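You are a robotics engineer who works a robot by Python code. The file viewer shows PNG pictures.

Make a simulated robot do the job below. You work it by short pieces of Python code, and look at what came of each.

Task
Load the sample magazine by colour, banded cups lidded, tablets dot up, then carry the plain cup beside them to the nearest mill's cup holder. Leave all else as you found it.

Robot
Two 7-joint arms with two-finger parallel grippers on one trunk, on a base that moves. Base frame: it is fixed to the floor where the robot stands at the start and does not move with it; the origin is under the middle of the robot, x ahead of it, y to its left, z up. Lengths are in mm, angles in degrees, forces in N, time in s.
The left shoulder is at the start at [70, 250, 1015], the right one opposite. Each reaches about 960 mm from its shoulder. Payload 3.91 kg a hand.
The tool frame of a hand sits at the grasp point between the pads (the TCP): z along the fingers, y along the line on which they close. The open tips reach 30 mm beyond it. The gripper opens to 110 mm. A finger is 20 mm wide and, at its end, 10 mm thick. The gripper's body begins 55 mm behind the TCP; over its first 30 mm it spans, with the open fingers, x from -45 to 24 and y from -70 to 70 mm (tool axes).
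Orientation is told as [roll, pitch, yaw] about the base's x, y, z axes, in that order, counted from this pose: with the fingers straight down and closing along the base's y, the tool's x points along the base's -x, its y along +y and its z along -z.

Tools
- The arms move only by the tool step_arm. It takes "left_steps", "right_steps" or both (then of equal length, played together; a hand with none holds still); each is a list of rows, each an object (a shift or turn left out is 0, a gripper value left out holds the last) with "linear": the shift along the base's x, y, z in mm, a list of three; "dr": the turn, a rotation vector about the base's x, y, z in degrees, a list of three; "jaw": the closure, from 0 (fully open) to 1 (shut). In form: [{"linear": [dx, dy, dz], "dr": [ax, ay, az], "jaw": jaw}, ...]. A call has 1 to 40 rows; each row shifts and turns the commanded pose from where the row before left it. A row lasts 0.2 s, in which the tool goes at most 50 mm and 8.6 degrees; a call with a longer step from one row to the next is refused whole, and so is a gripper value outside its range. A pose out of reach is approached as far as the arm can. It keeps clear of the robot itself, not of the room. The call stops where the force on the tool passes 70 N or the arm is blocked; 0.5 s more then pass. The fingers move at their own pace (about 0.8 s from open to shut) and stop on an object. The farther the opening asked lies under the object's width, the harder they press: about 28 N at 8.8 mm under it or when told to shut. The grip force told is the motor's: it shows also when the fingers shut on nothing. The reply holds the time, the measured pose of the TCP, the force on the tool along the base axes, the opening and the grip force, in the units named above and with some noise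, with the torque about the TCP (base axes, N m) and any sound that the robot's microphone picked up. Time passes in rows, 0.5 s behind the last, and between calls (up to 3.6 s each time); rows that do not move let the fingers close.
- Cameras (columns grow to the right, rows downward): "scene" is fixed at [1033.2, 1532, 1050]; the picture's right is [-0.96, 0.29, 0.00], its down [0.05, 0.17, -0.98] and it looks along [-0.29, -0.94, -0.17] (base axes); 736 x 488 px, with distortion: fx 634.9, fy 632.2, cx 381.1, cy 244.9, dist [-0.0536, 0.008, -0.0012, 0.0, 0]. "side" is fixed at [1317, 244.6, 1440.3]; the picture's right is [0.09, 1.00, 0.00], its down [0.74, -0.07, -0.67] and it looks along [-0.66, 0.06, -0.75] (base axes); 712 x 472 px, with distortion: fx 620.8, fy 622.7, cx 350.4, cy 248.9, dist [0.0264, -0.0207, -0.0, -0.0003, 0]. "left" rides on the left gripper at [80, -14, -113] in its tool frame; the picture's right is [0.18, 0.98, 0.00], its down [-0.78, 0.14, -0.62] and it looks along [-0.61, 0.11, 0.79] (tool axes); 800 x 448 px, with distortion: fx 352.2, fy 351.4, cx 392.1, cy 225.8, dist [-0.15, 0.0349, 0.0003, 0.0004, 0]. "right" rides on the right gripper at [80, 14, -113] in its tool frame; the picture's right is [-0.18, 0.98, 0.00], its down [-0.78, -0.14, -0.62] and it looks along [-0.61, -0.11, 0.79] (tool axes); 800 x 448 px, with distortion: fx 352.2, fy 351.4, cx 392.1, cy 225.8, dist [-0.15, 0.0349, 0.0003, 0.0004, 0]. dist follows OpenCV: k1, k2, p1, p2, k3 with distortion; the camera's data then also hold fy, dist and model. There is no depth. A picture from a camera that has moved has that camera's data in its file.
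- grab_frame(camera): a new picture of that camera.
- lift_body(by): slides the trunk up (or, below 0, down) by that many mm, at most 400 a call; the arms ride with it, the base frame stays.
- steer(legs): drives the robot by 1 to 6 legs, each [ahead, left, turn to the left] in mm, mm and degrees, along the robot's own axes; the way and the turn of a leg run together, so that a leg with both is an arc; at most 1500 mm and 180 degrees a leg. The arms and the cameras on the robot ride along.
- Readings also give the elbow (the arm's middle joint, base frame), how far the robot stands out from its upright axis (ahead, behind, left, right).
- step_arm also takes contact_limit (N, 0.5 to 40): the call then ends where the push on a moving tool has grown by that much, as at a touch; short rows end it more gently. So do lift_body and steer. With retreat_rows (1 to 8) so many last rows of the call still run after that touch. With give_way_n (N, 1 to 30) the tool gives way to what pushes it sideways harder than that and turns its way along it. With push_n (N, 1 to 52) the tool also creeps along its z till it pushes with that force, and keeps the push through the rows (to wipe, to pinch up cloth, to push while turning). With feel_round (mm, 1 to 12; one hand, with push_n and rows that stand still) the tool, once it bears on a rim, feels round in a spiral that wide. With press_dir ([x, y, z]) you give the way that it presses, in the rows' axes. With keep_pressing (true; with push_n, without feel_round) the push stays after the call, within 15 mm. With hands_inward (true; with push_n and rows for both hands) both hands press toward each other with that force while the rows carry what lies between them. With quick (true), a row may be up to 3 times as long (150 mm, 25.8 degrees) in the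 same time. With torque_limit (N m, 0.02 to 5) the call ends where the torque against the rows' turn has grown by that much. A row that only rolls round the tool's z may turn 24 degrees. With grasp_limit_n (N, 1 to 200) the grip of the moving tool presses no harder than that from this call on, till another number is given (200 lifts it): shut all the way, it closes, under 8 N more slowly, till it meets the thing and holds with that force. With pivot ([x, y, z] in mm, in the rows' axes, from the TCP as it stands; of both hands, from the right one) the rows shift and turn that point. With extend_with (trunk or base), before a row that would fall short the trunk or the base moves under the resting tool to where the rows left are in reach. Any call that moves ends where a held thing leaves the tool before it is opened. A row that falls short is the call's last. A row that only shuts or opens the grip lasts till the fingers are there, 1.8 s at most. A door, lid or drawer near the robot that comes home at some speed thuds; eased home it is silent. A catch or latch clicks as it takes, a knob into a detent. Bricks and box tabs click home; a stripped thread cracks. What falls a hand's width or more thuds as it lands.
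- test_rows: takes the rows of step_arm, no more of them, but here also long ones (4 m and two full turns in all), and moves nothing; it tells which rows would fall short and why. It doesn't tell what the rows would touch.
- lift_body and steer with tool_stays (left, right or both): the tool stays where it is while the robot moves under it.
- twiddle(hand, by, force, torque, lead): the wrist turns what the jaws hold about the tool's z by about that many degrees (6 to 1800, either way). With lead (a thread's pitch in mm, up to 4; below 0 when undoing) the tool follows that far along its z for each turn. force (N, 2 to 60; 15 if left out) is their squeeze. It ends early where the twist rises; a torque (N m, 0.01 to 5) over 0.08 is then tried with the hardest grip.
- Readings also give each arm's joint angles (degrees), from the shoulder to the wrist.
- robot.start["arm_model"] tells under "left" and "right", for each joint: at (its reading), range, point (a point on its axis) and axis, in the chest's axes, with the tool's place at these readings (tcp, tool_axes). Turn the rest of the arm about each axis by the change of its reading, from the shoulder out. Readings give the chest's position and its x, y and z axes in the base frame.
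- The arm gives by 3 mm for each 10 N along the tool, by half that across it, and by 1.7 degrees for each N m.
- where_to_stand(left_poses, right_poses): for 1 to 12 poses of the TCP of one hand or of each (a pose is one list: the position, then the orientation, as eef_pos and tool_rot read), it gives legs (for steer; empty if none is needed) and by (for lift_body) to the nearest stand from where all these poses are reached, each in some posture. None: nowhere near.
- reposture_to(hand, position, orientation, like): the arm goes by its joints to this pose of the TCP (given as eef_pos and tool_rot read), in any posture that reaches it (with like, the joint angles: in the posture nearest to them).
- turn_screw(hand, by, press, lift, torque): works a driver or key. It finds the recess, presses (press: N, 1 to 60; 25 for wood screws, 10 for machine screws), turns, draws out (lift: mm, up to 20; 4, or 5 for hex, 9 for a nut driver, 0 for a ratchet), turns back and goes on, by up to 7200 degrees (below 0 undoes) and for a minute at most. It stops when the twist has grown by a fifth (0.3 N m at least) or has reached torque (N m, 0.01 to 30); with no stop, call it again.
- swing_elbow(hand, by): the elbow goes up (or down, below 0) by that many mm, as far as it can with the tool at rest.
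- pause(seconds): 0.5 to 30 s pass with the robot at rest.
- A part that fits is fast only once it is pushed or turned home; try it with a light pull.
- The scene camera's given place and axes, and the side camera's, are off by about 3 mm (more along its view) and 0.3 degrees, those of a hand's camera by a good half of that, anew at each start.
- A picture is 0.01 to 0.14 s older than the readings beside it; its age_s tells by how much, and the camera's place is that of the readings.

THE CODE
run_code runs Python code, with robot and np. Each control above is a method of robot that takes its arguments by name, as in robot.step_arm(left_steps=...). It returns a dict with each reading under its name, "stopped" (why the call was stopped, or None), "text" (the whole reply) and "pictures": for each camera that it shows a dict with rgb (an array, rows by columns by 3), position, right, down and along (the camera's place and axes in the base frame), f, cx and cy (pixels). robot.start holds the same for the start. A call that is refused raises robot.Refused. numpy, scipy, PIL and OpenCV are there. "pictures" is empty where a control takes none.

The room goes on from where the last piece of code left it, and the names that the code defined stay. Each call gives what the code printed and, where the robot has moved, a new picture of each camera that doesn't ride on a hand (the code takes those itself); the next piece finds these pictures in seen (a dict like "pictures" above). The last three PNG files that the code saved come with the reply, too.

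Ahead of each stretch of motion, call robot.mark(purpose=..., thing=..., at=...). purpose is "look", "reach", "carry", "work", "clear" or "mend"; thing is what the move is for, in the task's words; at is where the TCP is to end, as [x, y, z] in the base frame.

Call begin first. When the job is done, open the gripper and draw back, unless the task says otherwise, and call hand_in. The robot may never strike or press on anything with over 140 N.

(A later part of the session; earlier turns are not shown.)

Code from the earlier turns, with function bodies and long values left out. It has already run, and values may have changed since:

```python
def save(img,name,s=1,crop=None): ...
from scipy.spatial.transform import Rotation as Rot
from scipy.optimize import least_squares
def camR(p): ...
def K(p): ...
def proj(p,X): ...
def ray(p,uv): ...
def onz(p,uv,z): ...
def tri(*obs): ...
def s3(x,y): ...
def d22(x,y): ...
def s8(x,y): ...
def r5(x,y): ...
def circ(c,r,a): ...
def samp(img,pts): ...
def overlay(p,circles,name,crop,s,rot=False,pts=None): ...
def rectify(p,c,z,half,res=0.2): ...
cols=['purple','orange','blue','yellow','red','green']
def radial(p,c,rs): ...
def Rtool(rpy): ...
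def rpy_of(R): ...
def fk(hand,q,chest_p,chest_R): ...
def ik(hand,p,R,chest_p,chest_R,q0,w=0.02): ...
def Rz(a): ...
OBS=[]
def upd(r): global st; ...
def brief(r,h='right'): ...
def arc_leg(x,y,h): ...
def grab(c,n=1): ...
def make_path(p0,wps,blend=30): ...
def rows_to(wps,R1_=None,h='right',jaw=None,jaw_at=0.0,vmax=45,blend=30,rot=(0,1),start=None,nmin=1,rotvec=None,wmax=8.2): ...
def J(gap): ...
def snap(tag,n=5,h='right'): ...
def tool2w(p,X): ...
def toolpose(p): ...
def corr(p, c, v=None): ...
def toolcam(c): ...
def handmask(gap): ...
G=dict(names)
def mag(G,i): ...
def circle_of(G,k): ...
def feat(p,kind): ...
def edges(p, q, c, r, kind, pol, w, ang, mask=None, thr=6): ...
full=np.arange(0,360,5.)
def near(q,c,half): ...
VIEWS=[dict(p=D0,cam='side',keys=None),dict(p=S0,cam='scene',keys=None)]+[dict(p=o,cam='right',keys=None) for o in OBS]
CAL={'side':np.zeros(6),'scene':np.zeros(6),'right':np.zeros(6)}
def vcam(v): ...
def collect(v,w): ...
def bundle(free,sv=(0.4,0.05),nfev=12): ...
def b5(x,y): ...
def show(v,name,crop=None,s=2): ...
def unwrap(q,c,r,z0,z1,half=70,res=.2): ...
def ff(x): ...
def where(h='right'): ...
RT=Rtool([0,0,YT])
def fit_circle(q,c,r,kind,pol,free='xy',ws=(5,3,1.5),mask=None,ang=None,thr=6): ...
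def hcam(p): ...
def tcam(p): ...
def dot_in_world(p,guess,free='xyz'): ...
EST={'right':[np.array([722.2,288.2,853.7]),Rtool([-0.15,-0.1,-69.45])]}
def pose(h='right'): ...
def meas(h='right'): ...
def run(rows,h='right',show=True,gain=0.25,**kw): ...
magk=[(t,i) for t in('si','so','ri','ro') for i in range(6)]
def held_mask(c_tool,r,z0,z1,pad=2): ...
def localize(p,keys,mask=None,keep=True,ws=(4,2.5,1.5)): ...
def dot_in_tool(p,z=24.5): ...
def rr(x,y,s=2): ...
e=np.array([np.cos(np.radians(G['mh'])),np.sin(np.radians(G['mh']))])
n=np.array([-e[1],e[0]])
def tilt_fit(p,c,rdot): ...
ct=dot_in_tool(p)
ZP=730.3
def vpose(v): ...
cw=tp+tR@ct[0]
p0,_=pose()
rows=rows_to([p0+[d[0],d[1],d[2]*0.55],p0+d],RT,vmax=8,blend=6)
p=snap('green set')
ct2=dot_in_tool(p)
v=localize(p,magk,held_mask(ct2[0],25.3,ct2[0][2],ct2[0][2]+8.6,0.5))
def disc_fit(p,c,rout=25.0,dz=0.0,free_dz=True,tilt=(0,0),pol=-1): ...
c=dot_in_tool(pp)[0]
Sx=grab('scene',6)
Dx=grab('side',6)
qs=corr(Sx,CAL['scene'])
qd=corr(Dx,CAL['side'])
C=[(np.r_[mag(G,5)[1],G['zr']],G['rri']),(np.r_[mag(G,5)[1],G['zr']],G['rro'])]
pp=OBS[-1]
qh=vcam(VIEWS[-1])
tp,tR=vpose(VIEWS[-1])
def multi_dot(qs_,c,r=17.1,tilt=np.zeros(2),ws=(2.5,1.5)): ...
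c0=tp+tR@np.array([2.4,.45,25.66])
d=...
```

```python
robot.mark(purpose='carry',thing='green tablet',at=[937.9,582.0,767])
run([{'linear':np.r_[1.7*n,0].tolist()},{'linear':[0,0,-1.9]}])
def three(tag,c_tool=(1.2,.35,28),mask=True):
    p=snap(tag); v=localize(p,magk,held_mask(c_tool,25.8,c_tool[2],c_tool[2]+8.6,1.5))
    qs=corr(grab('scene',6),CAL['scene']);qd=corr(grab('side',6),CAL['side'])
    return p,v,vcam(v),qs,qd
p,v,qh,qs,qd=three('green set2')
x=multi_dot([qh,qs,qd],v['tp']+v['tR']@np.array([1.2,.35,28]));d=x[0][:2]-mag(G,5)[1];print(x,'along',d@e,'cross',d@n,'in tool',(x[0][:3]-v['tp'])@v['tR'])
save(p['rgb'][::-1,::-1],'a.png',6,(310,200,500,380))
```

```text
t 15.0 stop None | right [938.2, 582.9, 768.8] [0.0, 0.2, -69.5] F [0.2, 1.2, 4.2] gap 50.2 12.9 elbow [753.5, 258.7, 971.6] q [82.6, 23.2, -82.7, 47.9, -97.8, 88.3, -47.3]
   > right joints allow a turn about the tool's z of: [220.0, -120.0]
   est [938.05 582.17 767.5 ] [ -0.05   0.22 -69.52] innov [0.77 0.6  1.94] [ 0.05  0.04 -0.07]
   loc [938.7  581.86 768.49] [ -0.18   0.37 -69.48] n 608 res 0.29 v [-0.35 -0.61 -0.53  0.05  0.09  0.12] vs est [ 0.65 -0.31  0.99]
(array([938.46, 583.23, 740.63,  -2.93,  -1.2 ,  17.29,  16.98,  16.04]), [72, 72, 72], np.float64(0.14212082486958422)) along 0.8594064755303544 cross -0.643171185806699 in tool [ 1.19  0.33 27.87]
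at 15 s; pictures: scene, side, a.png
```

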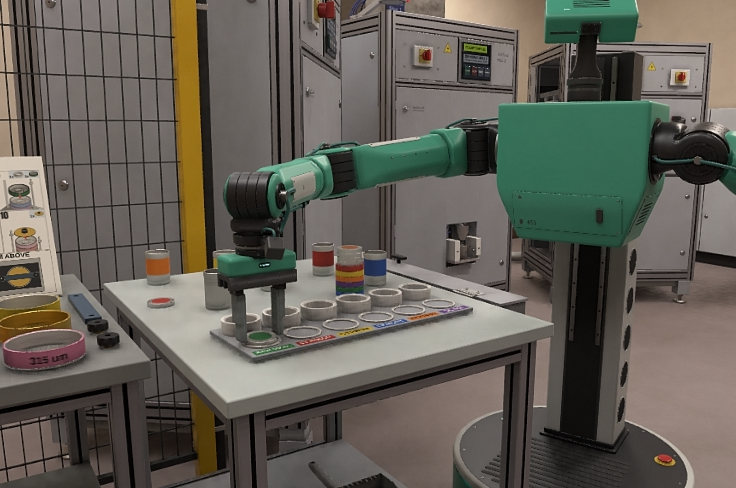

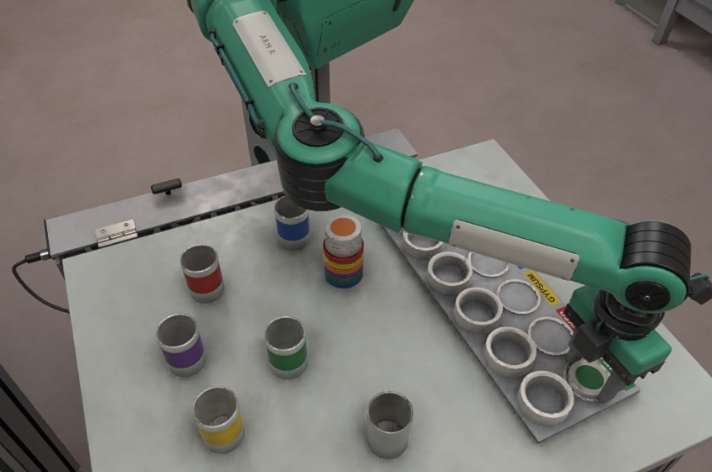

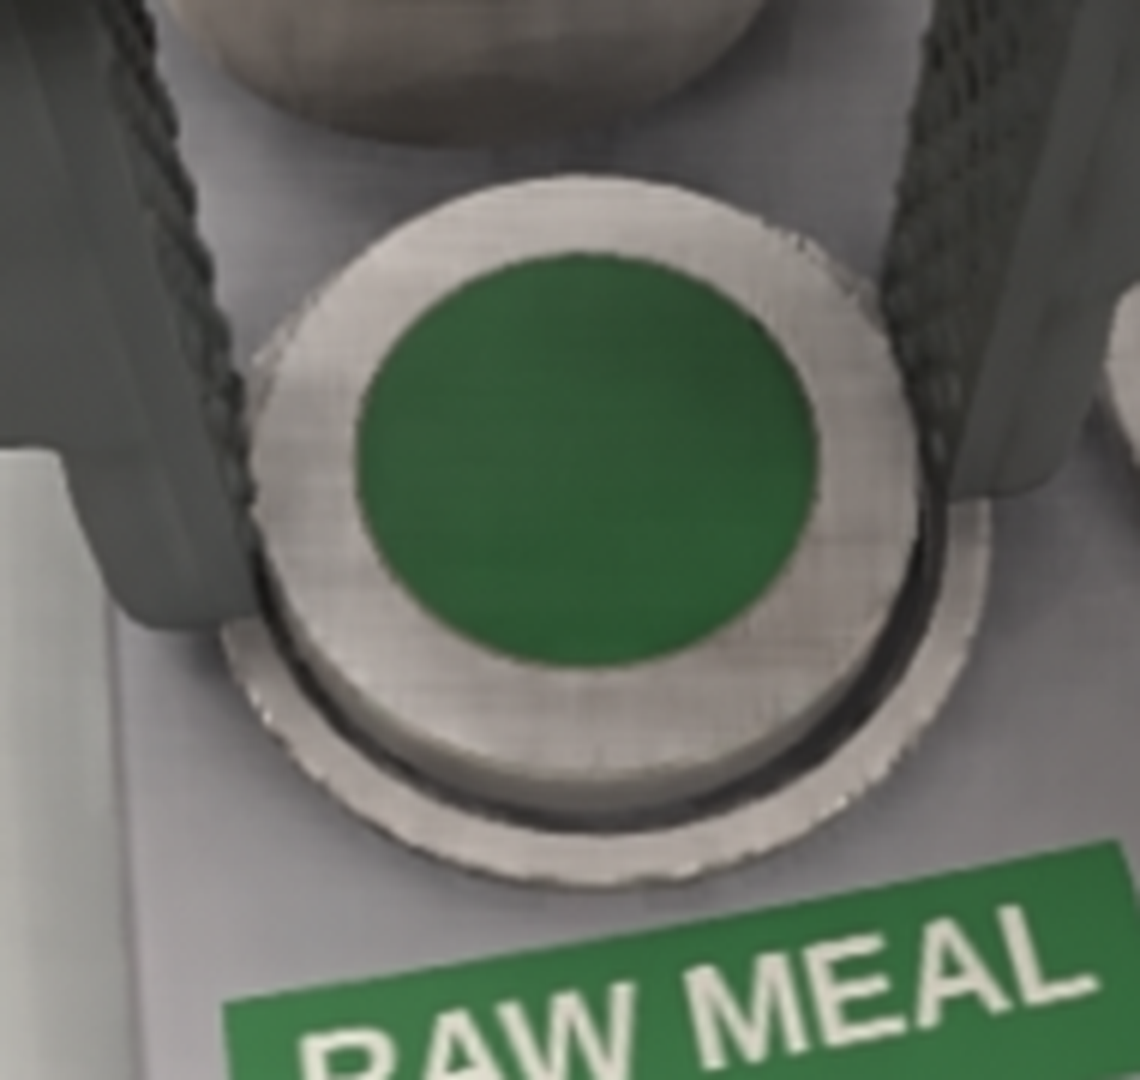

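```python
run([{'linear':np.r_[1.4*n-0.9*e,0.2].tolist()}])
p,v,qh,qs,qd=three('green set3')
x=multi_dot([qh,qs,qd],v['tp']+v['tR']@np.array([1.2,.35,28]));d=x[0][:2]-mag(G,5)[1];print(x,'along',d@e,'cross',d@n,'in tool',(x[0][:3]-v['tp'])@v['tR'])
save(p['rgb'][::-1,::-1],'a.png',6,(310,200,500,380))
```

```text
t 15.5 stop None | right [938.0, 583.1, 767.2] [-0.1, 0.1, -69.6] F [0.3, 1.1, -0.3] gap 50.4 13.7 elbow [752.7, 258.6, 969.6] q [82.6, 23.1, -82.7, 48.0, -97.8, 88.3, -47.2]
   > right joints allow a turn about the tool's z of: [220.0, -120.0]
   est [937.01 583.1  767.6 ] [ -0.1    0.18 -69.57] innov [ 1.15 -0.27 -0.41] [-0.1   0.07 -0.09]
   loc [937.72 582.59 767.18] [ -0.13   0.35 -69.52] n 600 res 0.30 v [-0.19 -0.45  0.03  0.17 -0.01  0.11] vs est [ 0.71 -0.5  -0.42]
(array([937.47, 583.94, 739.51,  -0.38,  -0.03,  17.3 ,  16.91,  16.06]), [72, 72, 72], np.float64(0.162101726974043)) along 0.18247524565509007 cross 0.37085337862630535 in tool [ 1.18  0.3  27.68]
at 15 s; pictures: scene, side, a.png
```

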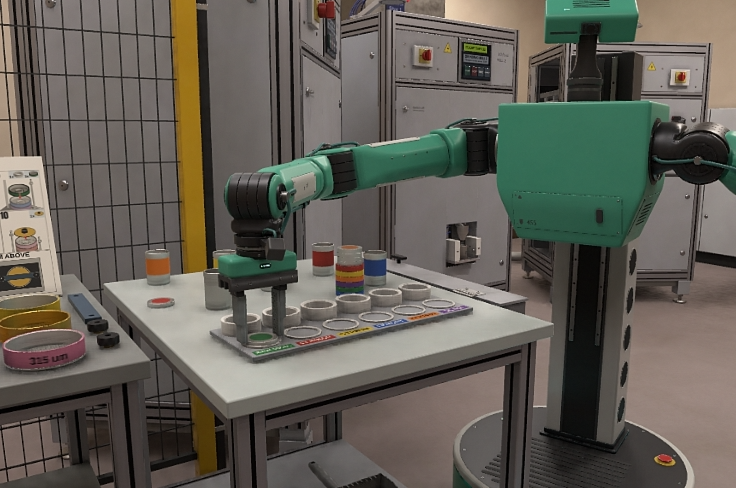

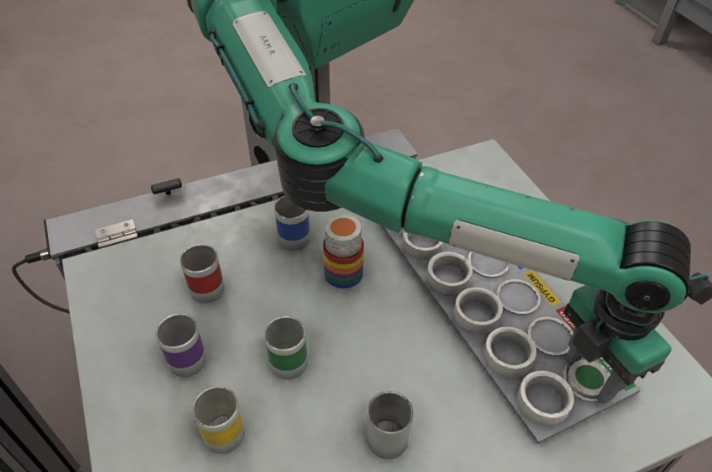

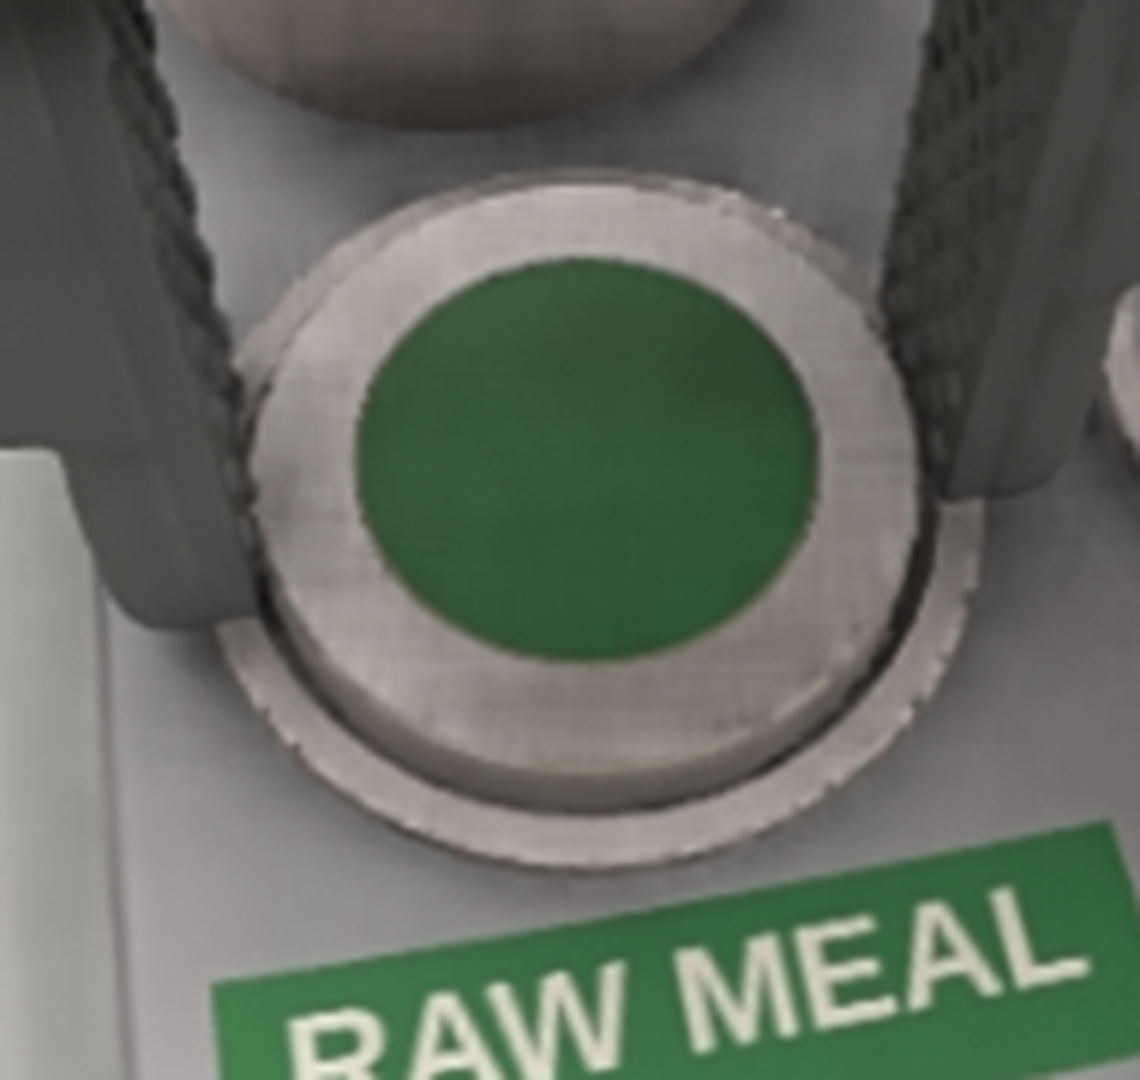

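```python
ZP=730.8; ZT=739.4
EST['right'][0]=(EST['right'][0]+v['tp'])/2
robot.mark(purpose='clear',thing='green tablet',at=[937,583,800])
def release_and(wps,R=None,gap=60,**kw):
    return [{'jaw':J(gap)}]+rows_to(wps,R,**kw)
p0,_=pose(); sxy=np.array([G['sx'],G['sy']])
rows=release_and([p0+[0,0,45],np.r_[sxy+(p0[:2]-sxy)*0.35,875],np.r_[sxy,875],np.r_[sxy,863]],RT,gap=61,blend=[25,50,10])
robot.mark(purpose='reach',thing='orange tablet',at=[*sxy,844])
run(rows)
p=snap('over orange tab');qs=corr(grab('scene',6),CAL['scene']);qd=corr(grab('side',6),CAL['side'])
def est_cam(p):
    return corr(p,CAL['right'],np.r_[p['tcp']-toolpose(p)[0],0,0,0])
qh=est_cam(p)
for qq in([qh,qs],[qh,qs,qd]): print(multi_dot(qq,np.r_[sxy,819.6]))
print('green',multi_dot([qs,qd],np.r_[mag(G,5)[1],ZT]),mag(G,5)[1])
save(p['rgb'][::-1,::-1],'a.png',4,(240,150,560,400))
```

```text
t 18.7 stop None | right [720.2, 289.2, 862.2] [0.0, 0.0, -69.5] F [0.7, -0.6, -0.9] gap 61.4 0.2 elbow [712.1, -81.5, 1007.6] q [83.5, 73.8, -76.6, 127.3, -87.2, 96.7, -18.3]
   > right joints allow a turn about the tool's z of: [190.0, -150.0]
   est [721.96 288.24 862.76] [ -0.01   0.01 -69.52] innov [-1.29  0.76 -0.98] [ 0.01  0.03 -0.04]
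(array([723.39, 287.43, 819.11,  -0.09,   0.16,  17.57,  18.4 ]), [72, 71], np.float64(0.06946812825978461))
(array([723.32, 287.66, 819.54,  -0.48,   0.03,  17.49,  17.97,  16.27]), [72, 72, 45], np.float64(0.16597701132119397))
green (array([937.07, 584.14, 739.3 ,   0.05,  -0.43,  17.09,  16.4 ]), [72, 72], np.float64(0.12396064781862737)) [937.43 583.53]
at 19 s; pictures: scene, side, a.png
```

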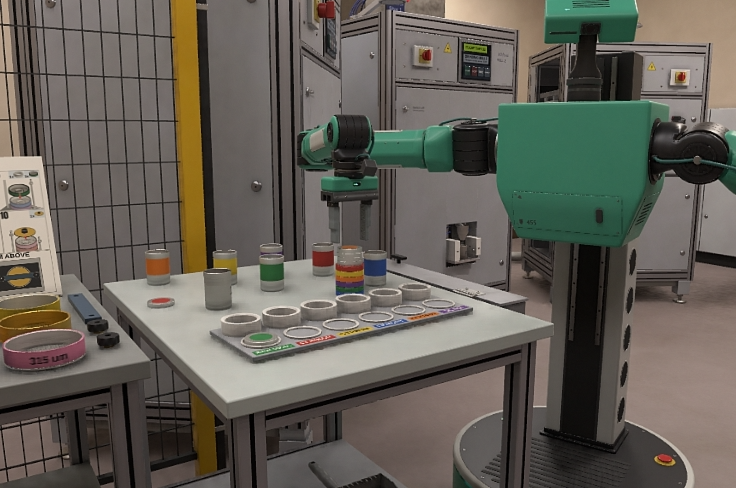

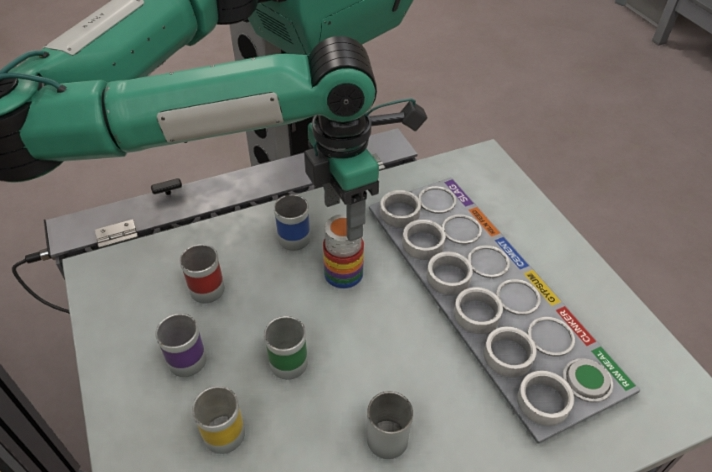

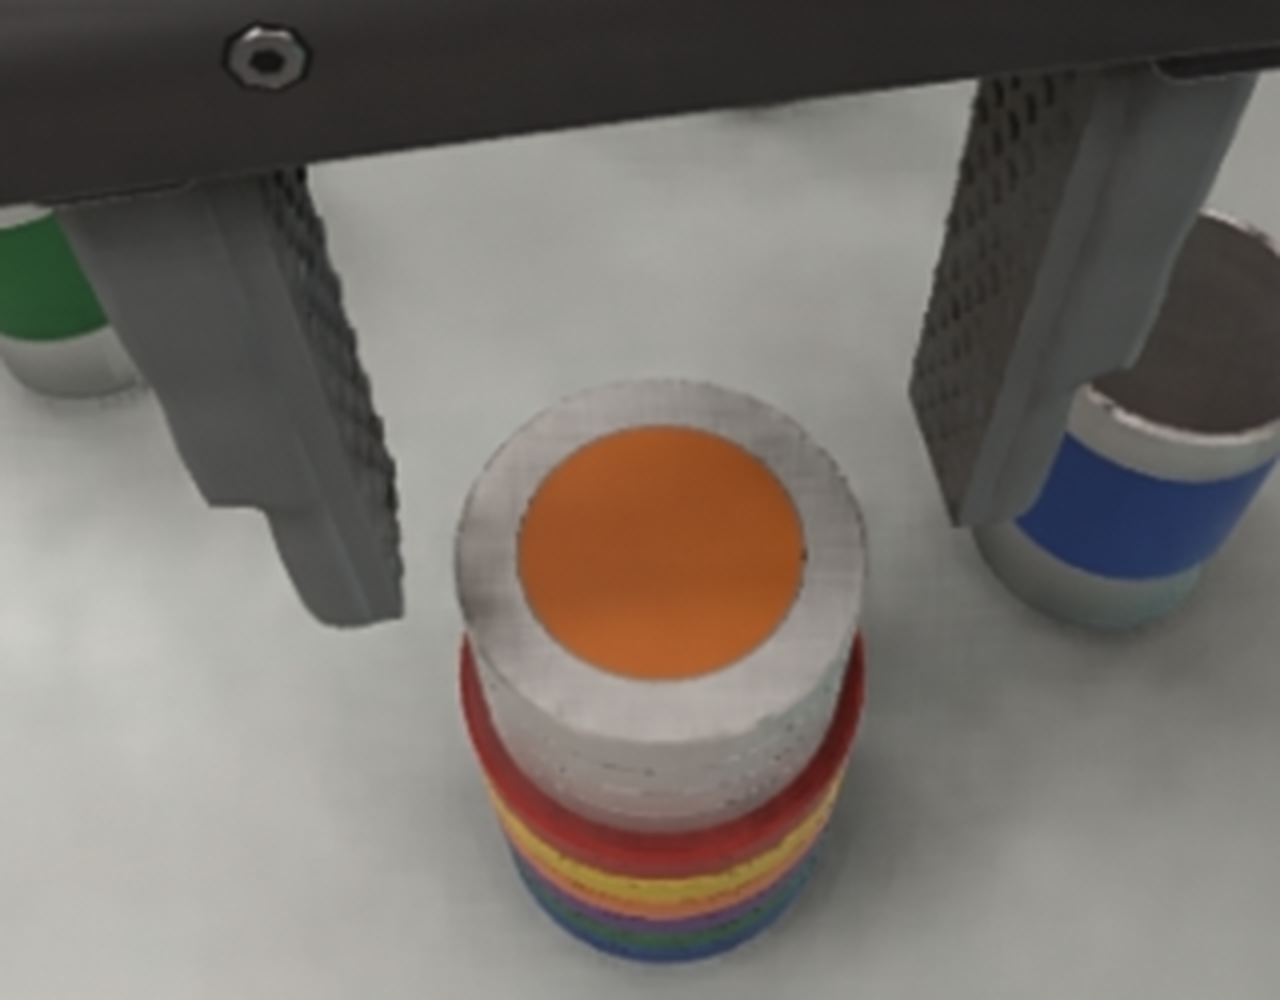

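```python
def pick_at(c,depth,force,vmax=20,extra=1):
    p0,R=pose(); tgt=np.array(c)-RT@np.array([0.3,0.33,30-depth])
    rows=rows_to([np.r_[tgt[:2],p0[2]+(tgt[2]-p0[2])*0.5],tgt],RT,vmax=vmax,blend=5,nmin=2)+[{'jaw':1.0}]+[{}]*extra
    return run(rows,grasp_limit_n=force)
def carry_tab(col,lift=25,ztravel=None):
    i=cols.index(col);rg=mag(G,i)[1];p0,_=pose()
    robot.mark(purpose='carry',thing=col+' tablet',at=[rg[0],rg[1],765])
    z1=ztravel or p0[2]+lift
    mid=p0[:2]+(rg-p0[:2])*0.5
    rows=rows_to([np.r_[p0[:2],z1],np.r_[mid,max(z1-5,815)],np.r_[rg,808],np.r_[rg,778]],RT,blend=[12,50,15],vmax=42)
    return run(rows)
def look_tab(col,name='a.png'):
    i=cols.index(col)
    p=snap('tab '+col); c=fit_circle(tcam(p),[0,0,25],17.4,'C',-1,'xyz',ws=(7,3,1.5))[0]
    v=localize(p,magk,held_mask(c,25.8,c[2],c[2]+8.6,1.5));qh=vcam(v)
    qs=corr(grab('scene',6),CAL['scene']);qd=corr(grab('side',6),CAL['side'])
    c0=v['tp']+v['tR']@c; res=[]
    for qq in([qh,qs],[qh,qs,qd]):
        try:
            x=multi_dot(qq,c0);d=x[0][:2]-mag(G,i)[1];print(x,'along %.2f cross %.2f'%(d@e,d@n),'in tool',(x[0][:3]-v['tp'])@v['tR']);res.append(x[0][:3])
        except Exception as ex: print(ex)
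    print('   hand only',c0,c)
    save(p['rgb'][::-1,::-1],name,3,(220,150,600,420))
    return res,v
pick_at([723.3,287.6,819.4],5.5,18)
carry_tab('orange')
res,v=look_tab('orange')
```

```text
t 20.4 stop None | right [721.5, 288.2, 844.7] [0.2, -0.4, -69.5] F [-0.4, 0.8, 0.1] gap 50.3 16.5 elbow [710.1, -81.4, 1001.8] q [81.6, 74.0, -77.5, 127.5, -89.5, 95.0, -18.5]
   > right joints allow a turn about the tool's z of: [190.0, -150.0]
   est [722.73 287.35 843.96] [  0.08  -0.19 -69.54] innov [-1.47  0.6   0.22] [-0.29 -0.29 -0.09]
t 23.4 stop None | right [662.1, 480.3, 776.8] [0.2, -0.3, -69.5] F [-0.6, -0.9, -0.5] gap 50.3 15.9 elbow [770.2, 124.4, 959.9] q [78.8, 42.4, -84.2, 114.8, -98.5, 92.0, 0.1]
   > right joints allow a turn about the tool's z of: [170.0, -170.0]
   est [660.89 479.49 777.74] [  0.06  -0.13 -69.51] innov [ 1.57 -0.39 -1.04] [-0.21 -0.21 -0.01]
   loc [662.04 478.82 777.3 ] [  0.13  -0.07 -69.51] n 573 res 0.28 v [-0.04  0.37  0.43  0.18 -0.01  0.01] vs est [ 1.15 -0.67 -0.44]
(array([661.91, 479.97, 752.89,   0.15,   0.3 ,  17.43,  16.77]), [72, 72], np.float64(0.078394972505482)) along 1.46 cross -0.13 in tool [ 1.16  0.23 24.4 ]
(array([661.92, 479.93, 752.83,   0.13,   0.16,  17.43,  16.8 ,  17.02]), [72, 72, 52], np.float64(0.09002145965208941)) along 1.45 cross -0.17 in tool [ 1.12  0.22 24.46]
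   hand only [661.91 480.01 752.95] [ 1.2   0.24 24.34]
at 23 s; pictures: scene, side, a.png
```

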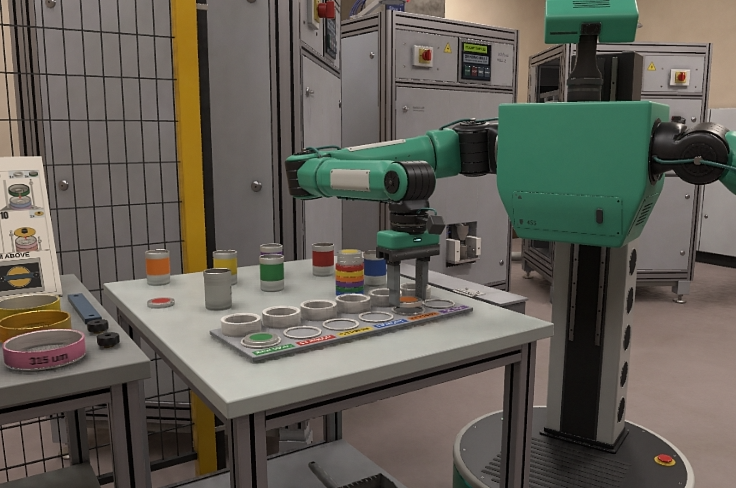

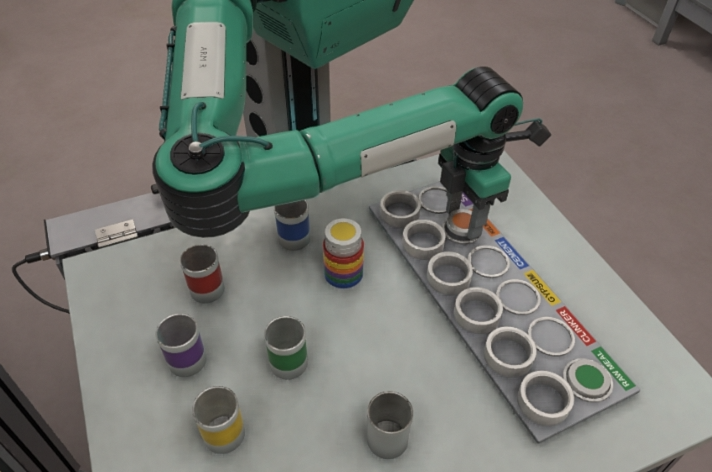

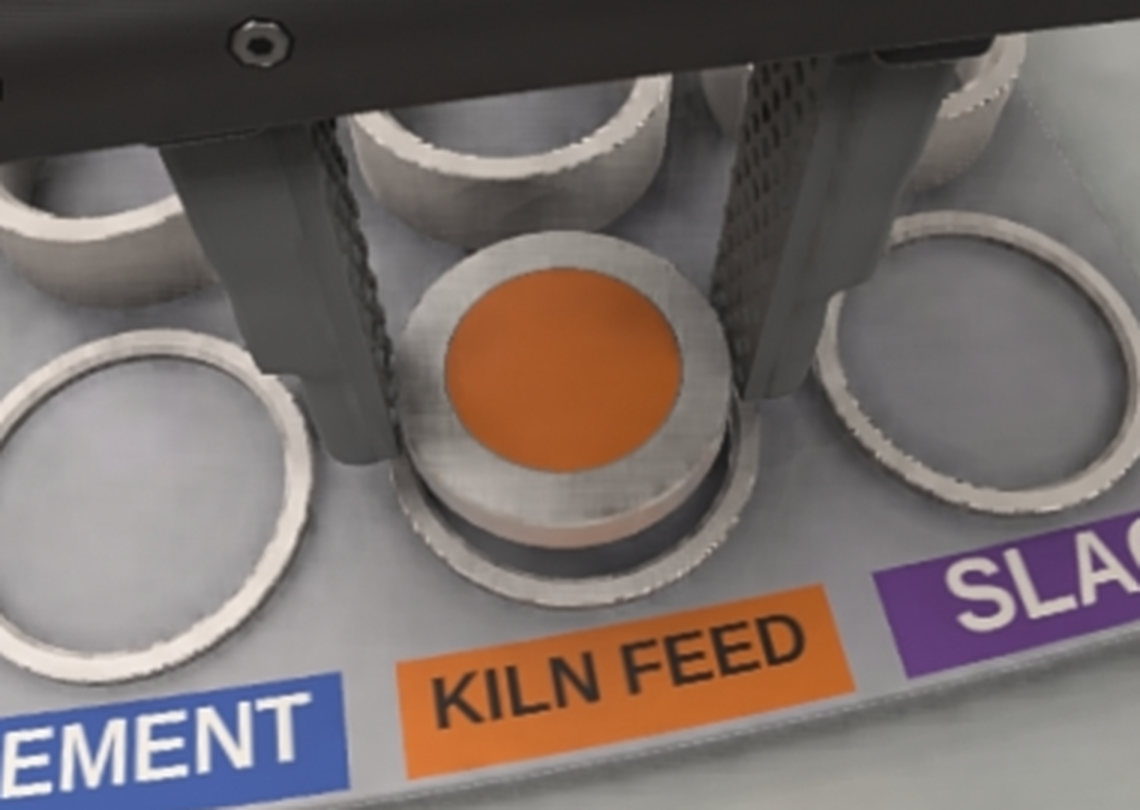

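```python
def set_tab(col,c,v,up=0.4):
    i=cols.index(col); p0,_=pose()
    zt=max(ZT+up, 734.2+30-(v['tp'][2]-c[2]))
    d=np.r_[mag(G,i)[1],zt]-c
    r=run(rows_to([p0+[d[0],d[1],d[2]*0.4],p0+d],RT,vmax=6,blend=3),contact_limit=4)
    return look_tab(col)
res,v=set_tab('orange',res[1],v)
```

```text
t 24.5 stop None | right [661.2, 479.8, 765.0] [0.1, 0.3, -69.6] F [-0.1, -0.5, -1.0] gap 50.3 16.3 elbow [769.1, 122.7, 951.9] q [77.6, 42.7, -84.6, 114.8, -99.7, 90.6, 0.0]
   > right joints allow a turn about the tool's z of: [170.0, -170.0]
   est [659.88 479.16 764.72] [  0.03   0.14 -69.54] innov [1.62 0.1  0.06] [ 0.28  0.04 -0.08]
   loc [660.62 478.36 764.71] [ -0.09   0.36 -69.54] n 457 res 0.28 v [-0.12 -0.43  0.29  0.06  0.15  0.03] vs est [ 0.74 -0.8  -0.01]
(array([660.33, 479.69, 740.38,   0.54,   0.61,  17.43,  16.65]), [72, 72], np.float64(0.06976185597152111)) along -0.12 cross 0.16 in tool [ 1.19  0.24 24.34]
(array([660.33, 479.68, 740.37,   0.51,   0.49,  17.42,  16.67,  17.11]), [72, 72, 51], np.float64(0.07524059911194164)) along -0.13 cross 0.15 in tool [ 1.19  0.23 24.35]
   hand only [660.33 479.71 740.41] [ 1.21  0.24 24.31]
at 25 s; pictures: scene, side, a.png
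```

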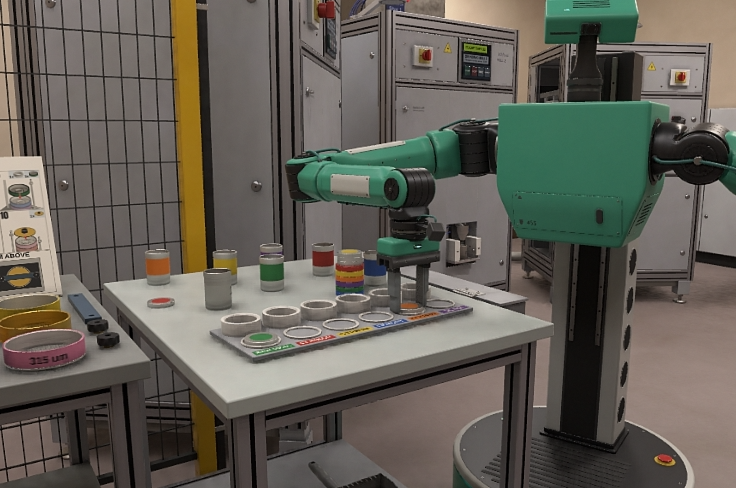

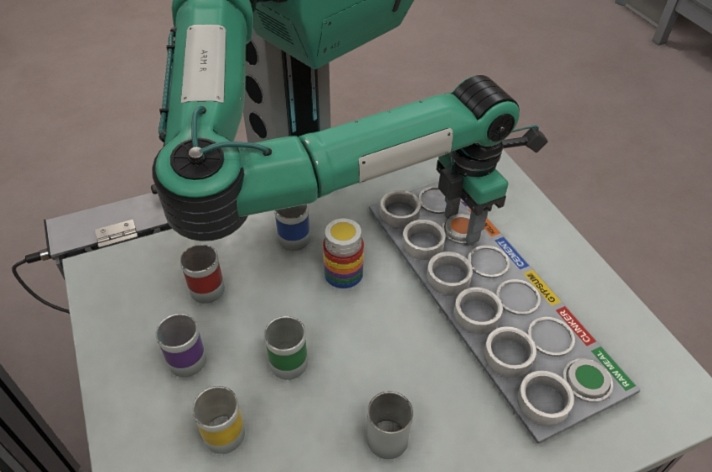

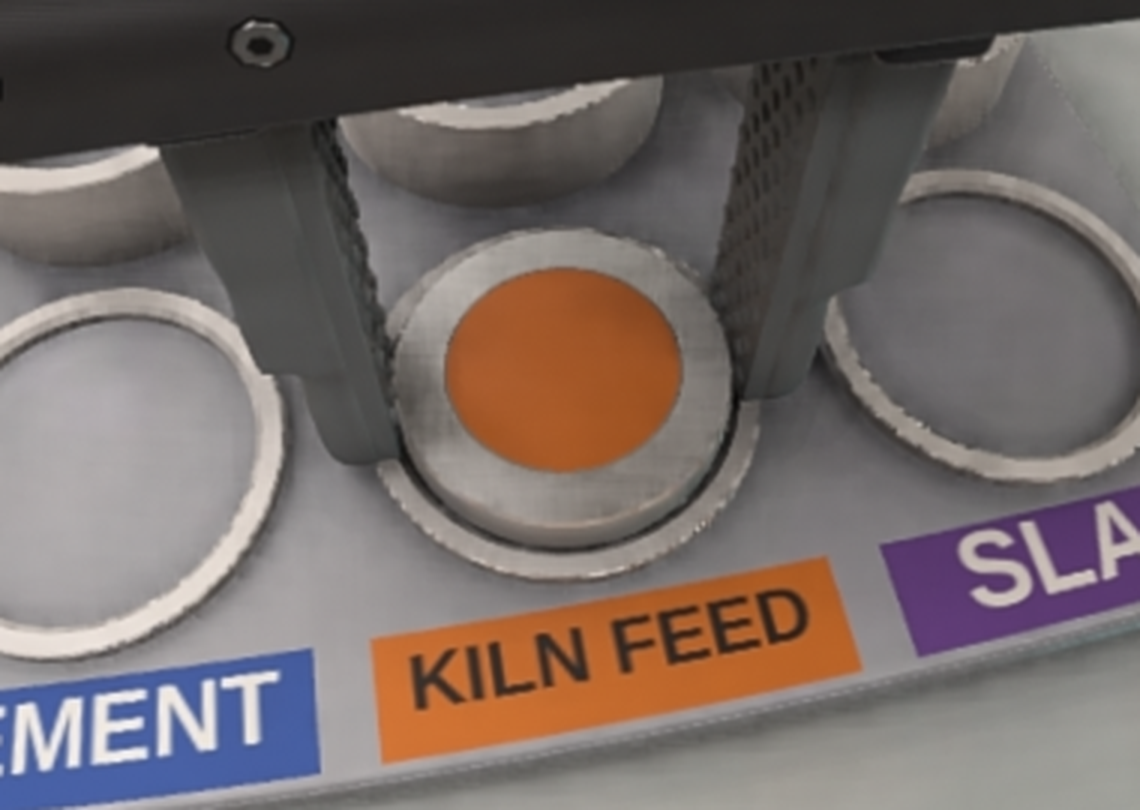

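```python
def to_stack(name,ztop,prev,gap=61,R=None,zclear=None,hover=13):
    p0,_=pose(); zt=ztop+30+hover+12
    robot.mark(purpose='clear',thing=prev,at=(p0+[0,0,45]).tolist())
    run([{'jaw':J(59)}],show=False)
    robot.mark(purpose='reach',thing=name,at=[*sxy,ztop+25])
    p0,_=pose(); dirn=(p0[:2]-sxy)/np.linalg.norm(p0[:2]-sxy)
    rows=rows_to([p0+[0,0,45],np.r_[sxy+dirn*90,zt],np.r_[sxy,zt],np.r_[sxy,ztop+30+hover]],R if R is not None else RT,jaw=J(gap),jaw_at=0.2,blend=[25,40,10])
    run(rows)
def look_stack(ztop,name='a.png'):
    p=snap('over stack');qs=corr(grab('scene',6),CAL['scene']);qd=corr(grab('side',6),CAL['side']);qh=est_cam(p);res=[]
    for qq in([qh,qs],[qh,qs,qd]):
        try: x=multi_dot(qq,np.r_[sxy,ztop],17.4,ws=(4,2,1.5));print(x);res.append(x[0][:3])
        except Exception as ex: print(ex)
    h=fit_circle(qh,np.r_[sxy,ztop],17.4,'C',-1,'xyr',ws=(6,3,1.5));print('hand',h)
    save(p['rgb'][::-1,::-1],name,3,(220,150,600,420)); return h[0]
sxy=np.array([722.8,287.6])
to_stack('yellow tablet',810.9,'orange tablet')
c=look_stack(810.9)
```

```text
t 27.8 stop None | right [723.5, 287.6, 853.3] [0.1, 0.2, -69.7] F [-0.1, 0.3, 0.2] gap 61.7 0.2 elbow [711.9, -82.2, 1004.3] q [81.7, 74.2, -76.2, 127.1, -88.4, 95.6, -18.9]
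   > right joints allow a turn about the tool's z of: [190.0, -150.0]
   est [722.94 287.62 853.78] [  0.03   0.13 -69.57] innov [ 0.55  0.09 -0.48] [ 0.26  0.04 -0.14]
(array([722.13, 288.39, 810.67,  -0.17,   0.18,  17.47,  18.54]), [72, 72], np.float64(0.07214846614216514))
(array([722.09, 288.46, 810.81,  -0.27,   0.06,  17.45,  18.44,  17.22]), [72, 72, 44], np.float64(0.08025686299453655))
hand (array([722.1 , 288.51, 810.9 ]), np.float64(17.453250961734195), 72, 0.01713063083167988)
at 28 s; pictures: scene, side, a.png
```

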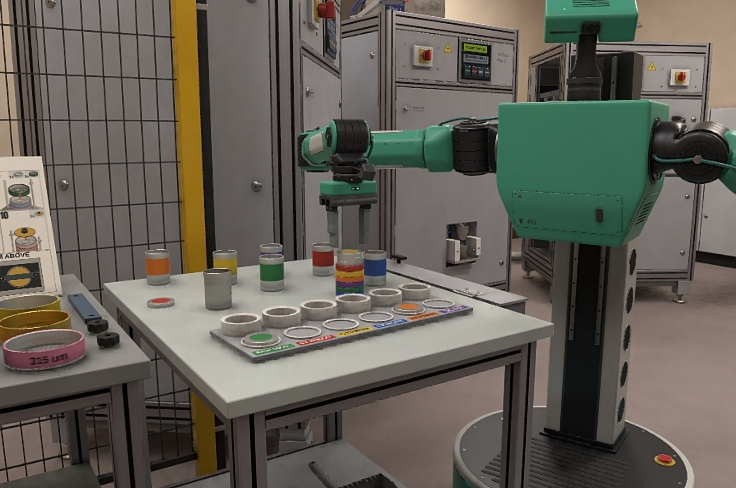

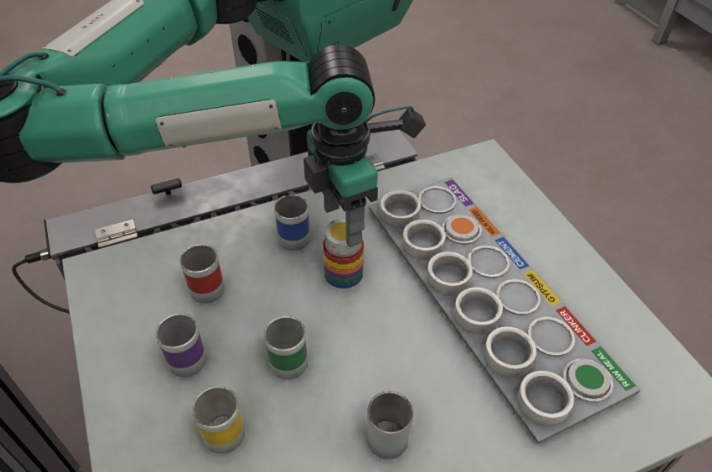

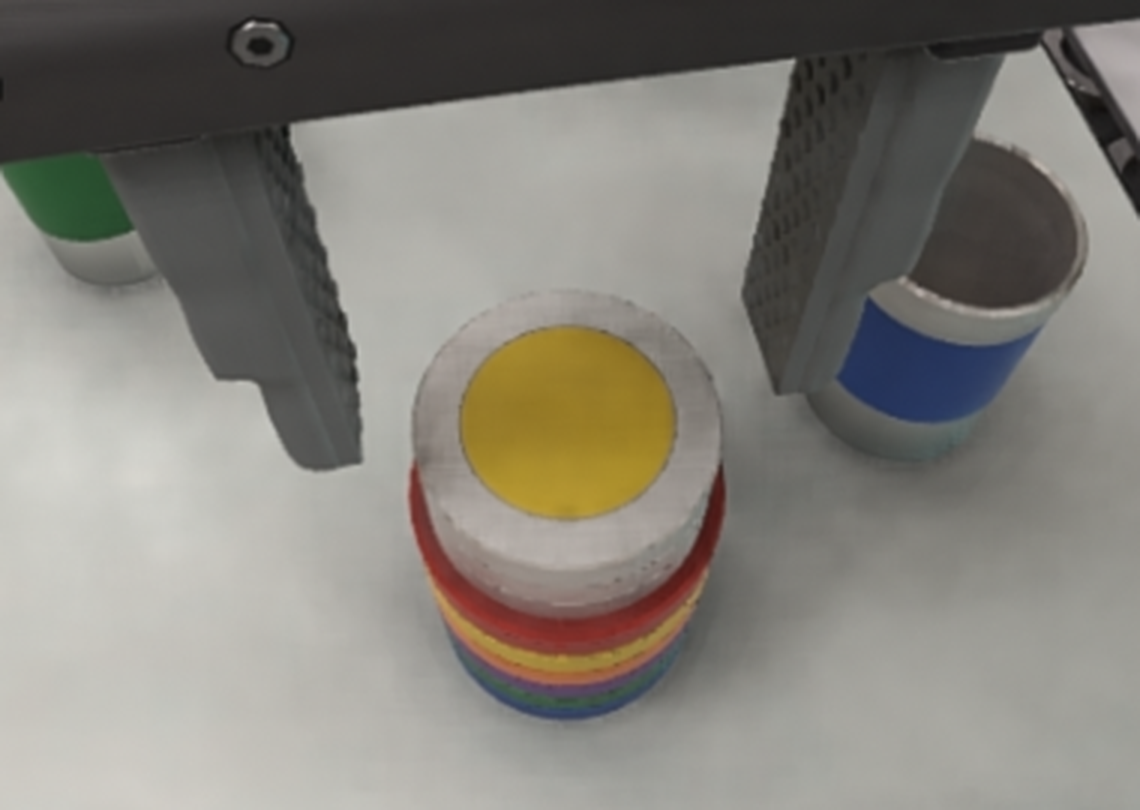

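```python
def do_tab(col,c,**kw):
    r=pick_at(c,5.2,18)
    assert 48<r['right_finger_gap']<53 and not r['stopped']
    r=carry_tab(col,**kw); assert not r['stopped']
    res,v=look_tab(col)
    c1=res[0]; assert np.linalg.norm(res[0]-res[-1])<1 and np.linalg.norm(c1[:2]-mag(G,cols.index(col))[1])<5
    return set_tab(col,c1,v)
res,v=do_tab('yellow',c)
```

```text
t 29.7 stop None | right [722.1, 289.6, 834.8] [0.0, -0.1, -69.2] F [0.1, -0.2, 0.9] gap 50.4 15.9 elbow [713.2, -80.5, 999.3] q [79.7, 73.9, -77.2, 127.3, -90.7, 94.1, -18.9]
   > right joints allow a turn about the tool's z of: [190.0, -150.0]
   est [721.89 288.33 835.51] [ -0.02  -0.07 -69.34] innov [-0.05  0.88 -0.76] [-0.15 -0.    0.31]
t 32.7 stop None | right [799.4, 532.3, 777.1] [0.1, -0.2, -69.2] F [0.0, 0.9, -1.2] gap 50.4 15.5 elbow [770.8, 161.9, 963.5] q [79.6, 37.4, -82.1, 88.3, -98.6, 91.3, -21.7]
   > right joints allow a turn about the tool's z of: [190.0, -150.0]
   est [798.92 531.72 777.79] [  0.01  -0.09 -69.36] innov [-0.19  0.66 -0.84] [-0.16 -0.08  0.28]
   loc [798.29 531.52 776.82] [ -0.05  -0.04 -69.2 ] n 781 res 0.29 v [ 0.12 -0.84 -0.25  0.1   0.02  0.04] vs est [-0.62 -0.2  -0.97]
(array([798.47, 531.65, 752.89,  -0.2 ,  -0.06,  17.43,  16.88]), [72, 72], np.float64(0.054443023625236696)) along -0.43 cross 0.26 in tool [ 0.07  0.23 23.93]
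(array([798.47, 531.66, 752.9 ,  -0.2 ,  -0.03,  17.43,  16.88,  17.07]), [72, 72, 63], np.float64(0.05289395086479806)) along -0.43 cross 0.27 in tool [ 0.08  0.23 23.92]
   hand only [798.44 531.83 753.21] [ 0.25  0.27 23.61]
t 33.9 stop None | right [798.6, 532.0, 765.0] [0.2, 0.1, -69.7] F [-0.3, 0.3, 0.0] gap 50.4 16.4 elbow [769.8, 157.8, 957.7] q [78.6, 37.4, -82.3, 88.1, -99.4, 90.0, -21.4]
   > right joints allow a turn about the tool's z of: [190.0, -150.0]
   est [799.42 531.66 765.26] [  0.09   0.07 -69.62] innov [0.06 0.15 0.34] [ 0.19 -0.13 -0.24]
   loc [799.29 530.83 765.84] [  0.17   0.3  -69.72] n 708 res 0.28 v [-1.02 -0.98 -0.    0.12  0.05  0.06] vs est [-0.13 -0.84  0.58]
(array([799.52, 531.05, 741.77,   0.05,  -0.17,  17.43,  16.87]), [72, 72], np.float64(0.05353679510676437)) along 0.34 cross -0.67 in tool [ 0.    0.22 24.06]
(array([799.49, 531.17, 741.96,   0.02,  -0.18,  17.4 ,  16.86,  17.08]), [72, 72, 63], np.float64(0.0852639767337563)) along 0.36 cross -0.55 in tool [ 0.13  0.23 23.88]
   hand only [799.48 531.28 742.18] [ 0.23  0.26 23.66]
at 34 s; pictures: scene, side, a.png
```

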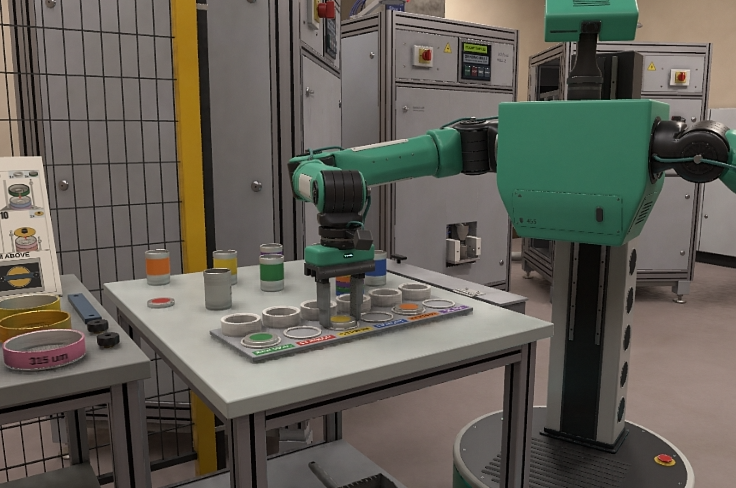

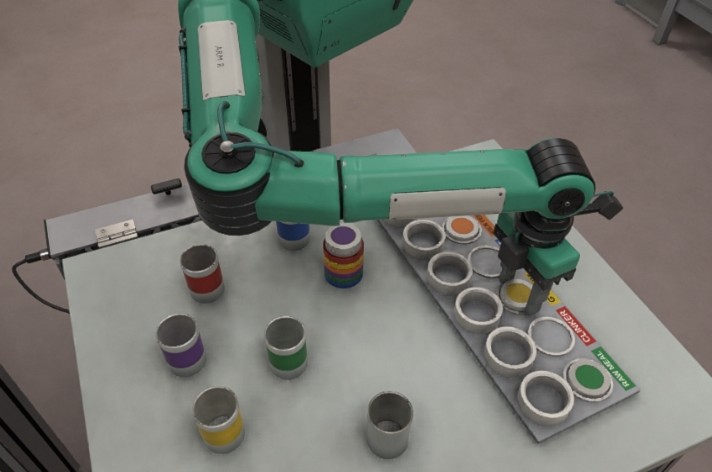

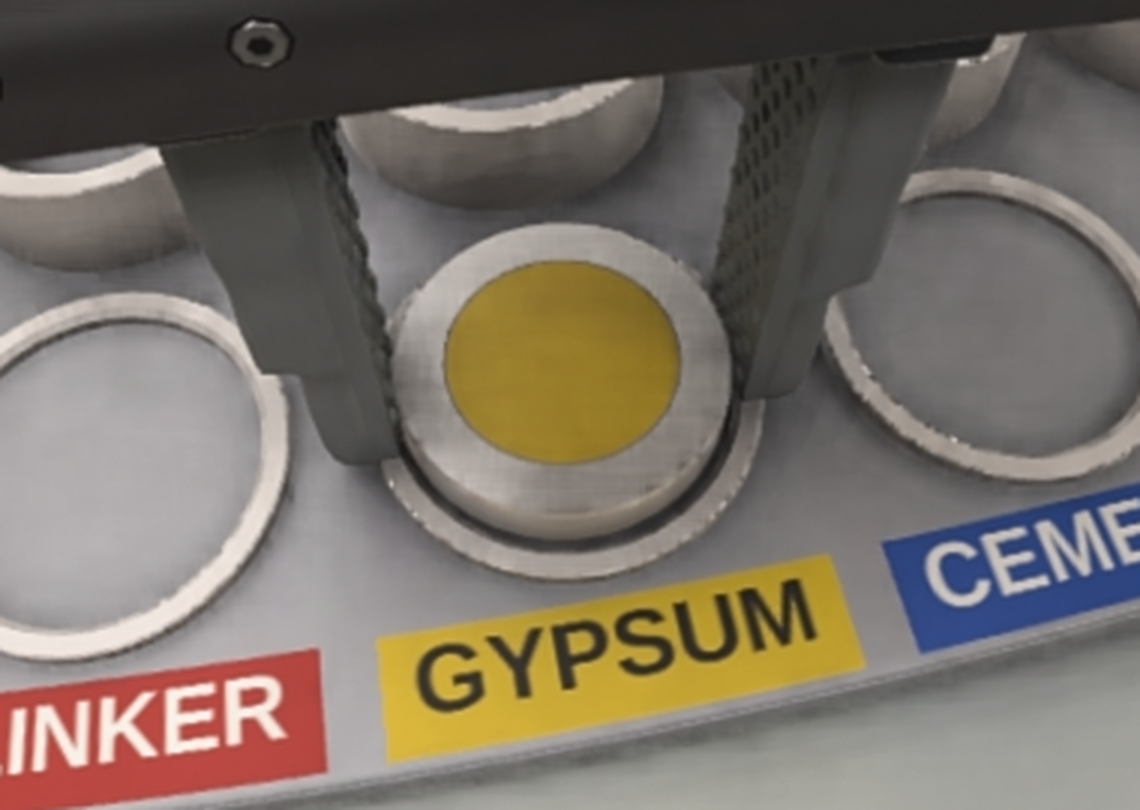

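```python
def to_stack(name,ztop,prev,gap=61,R=None,hover=13,pre=None):
    p0,_=pose(); zt=ztop+30+hover+12
    robot.mark(purpose='clear',thing=prev,at=(p0+[0,0,45]).tolist())
    run(([{'linear':list(map(float,pre))}] if pre is not None else [])+[{'jaw':J(59)}],show=False)
    robot.mark(purpose='reach',thing=name,at=[*sxy,ztop+25])
    p0,_=pose(); dirn=(p0[:2]-sxy)/np.linalg.norm(p0[:2]-sxy)
    rows=rows_to([p0+[0,0,45],np.r_[sxy+dirn*90,zt],np.r_[sxy,zt],np.r_[sxy,ztop+30+hover]],R if R is not None else RT,jaw=J(gap) if gap>62 else None,jaw_at=0.2,blend=[25,40,10])
    run(rows)
def check_tabs(cs):
    qs=corr(grab('scene',6),CAL['scene']);qd=corr(grab('side',6),CAL['side'])
    for col in cs:
        i=cols.index(col);x=multi_dot([qs,qd],np.r_[mag(G,i)[1],ZT]);d=x[0][:2]-mag(G,i)[1];print(col,'along %.2f cross %.2f z %.2f'%(d@e,d@n,x[0][2]),'tilt',x[0][3:5],x[1])
sxy=np.array([722.3,288.2])
to_stack('purple tablet',802.3,'yellow tablet',pre=np.r_[0.5*n-0.3*e,-1.4])
c=look_stack(802.3); check_tabs(['green','orange','yellow'])
```

```text
t 37.0 stop None | right [722.8, 286.9, 845.0] [0.1, 0.1, -69.7] F [0.7, 0.1, 0.2] gap 59.6 0.1 elbow [712.1, -85.2, 1003.7] q [80.7, 74.4, -76.4, 127.5, -89.5, 94.9, -18.7]
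   > right joints allow a turn about the tool's z of: [190.0, -150.0]
   est [722.3  287.73 845.33] [  0.05   0.03 -69.58] innov [-0.02 -1.86  0.12] [ 0.09 -0.07 -0.17]
(array([722.28, 289.27, 802.35,   0.11,  -0.09,  17.09,  15.59]), [72, 65], np.float64(0.07811821620279419))
(array([722.25, 289.29, 802.41,  -0.13,  -0.46,  17.06,  15.51,  16.98]), [72, 63, 40], np.float64(0.08930112262378802))
hand (array([722.28, 289.24, 802.3 ]), np.float64(17.086167306596458), 72, 0.09316535031797094)
green along -0.08 cross 0.78 z 739.22 tilt [ 0.7  -0.31] [72, 72]
orange along -0.31 cross 0.37 z 739.17 tilt [-0.45  0.17] [72, 72]
yellow along 0.13 cross 0.01 z 739.14 tilt [-0.64  0.3 ] [72, 72]
at 37 s; pictures: scene, side, a.png
```

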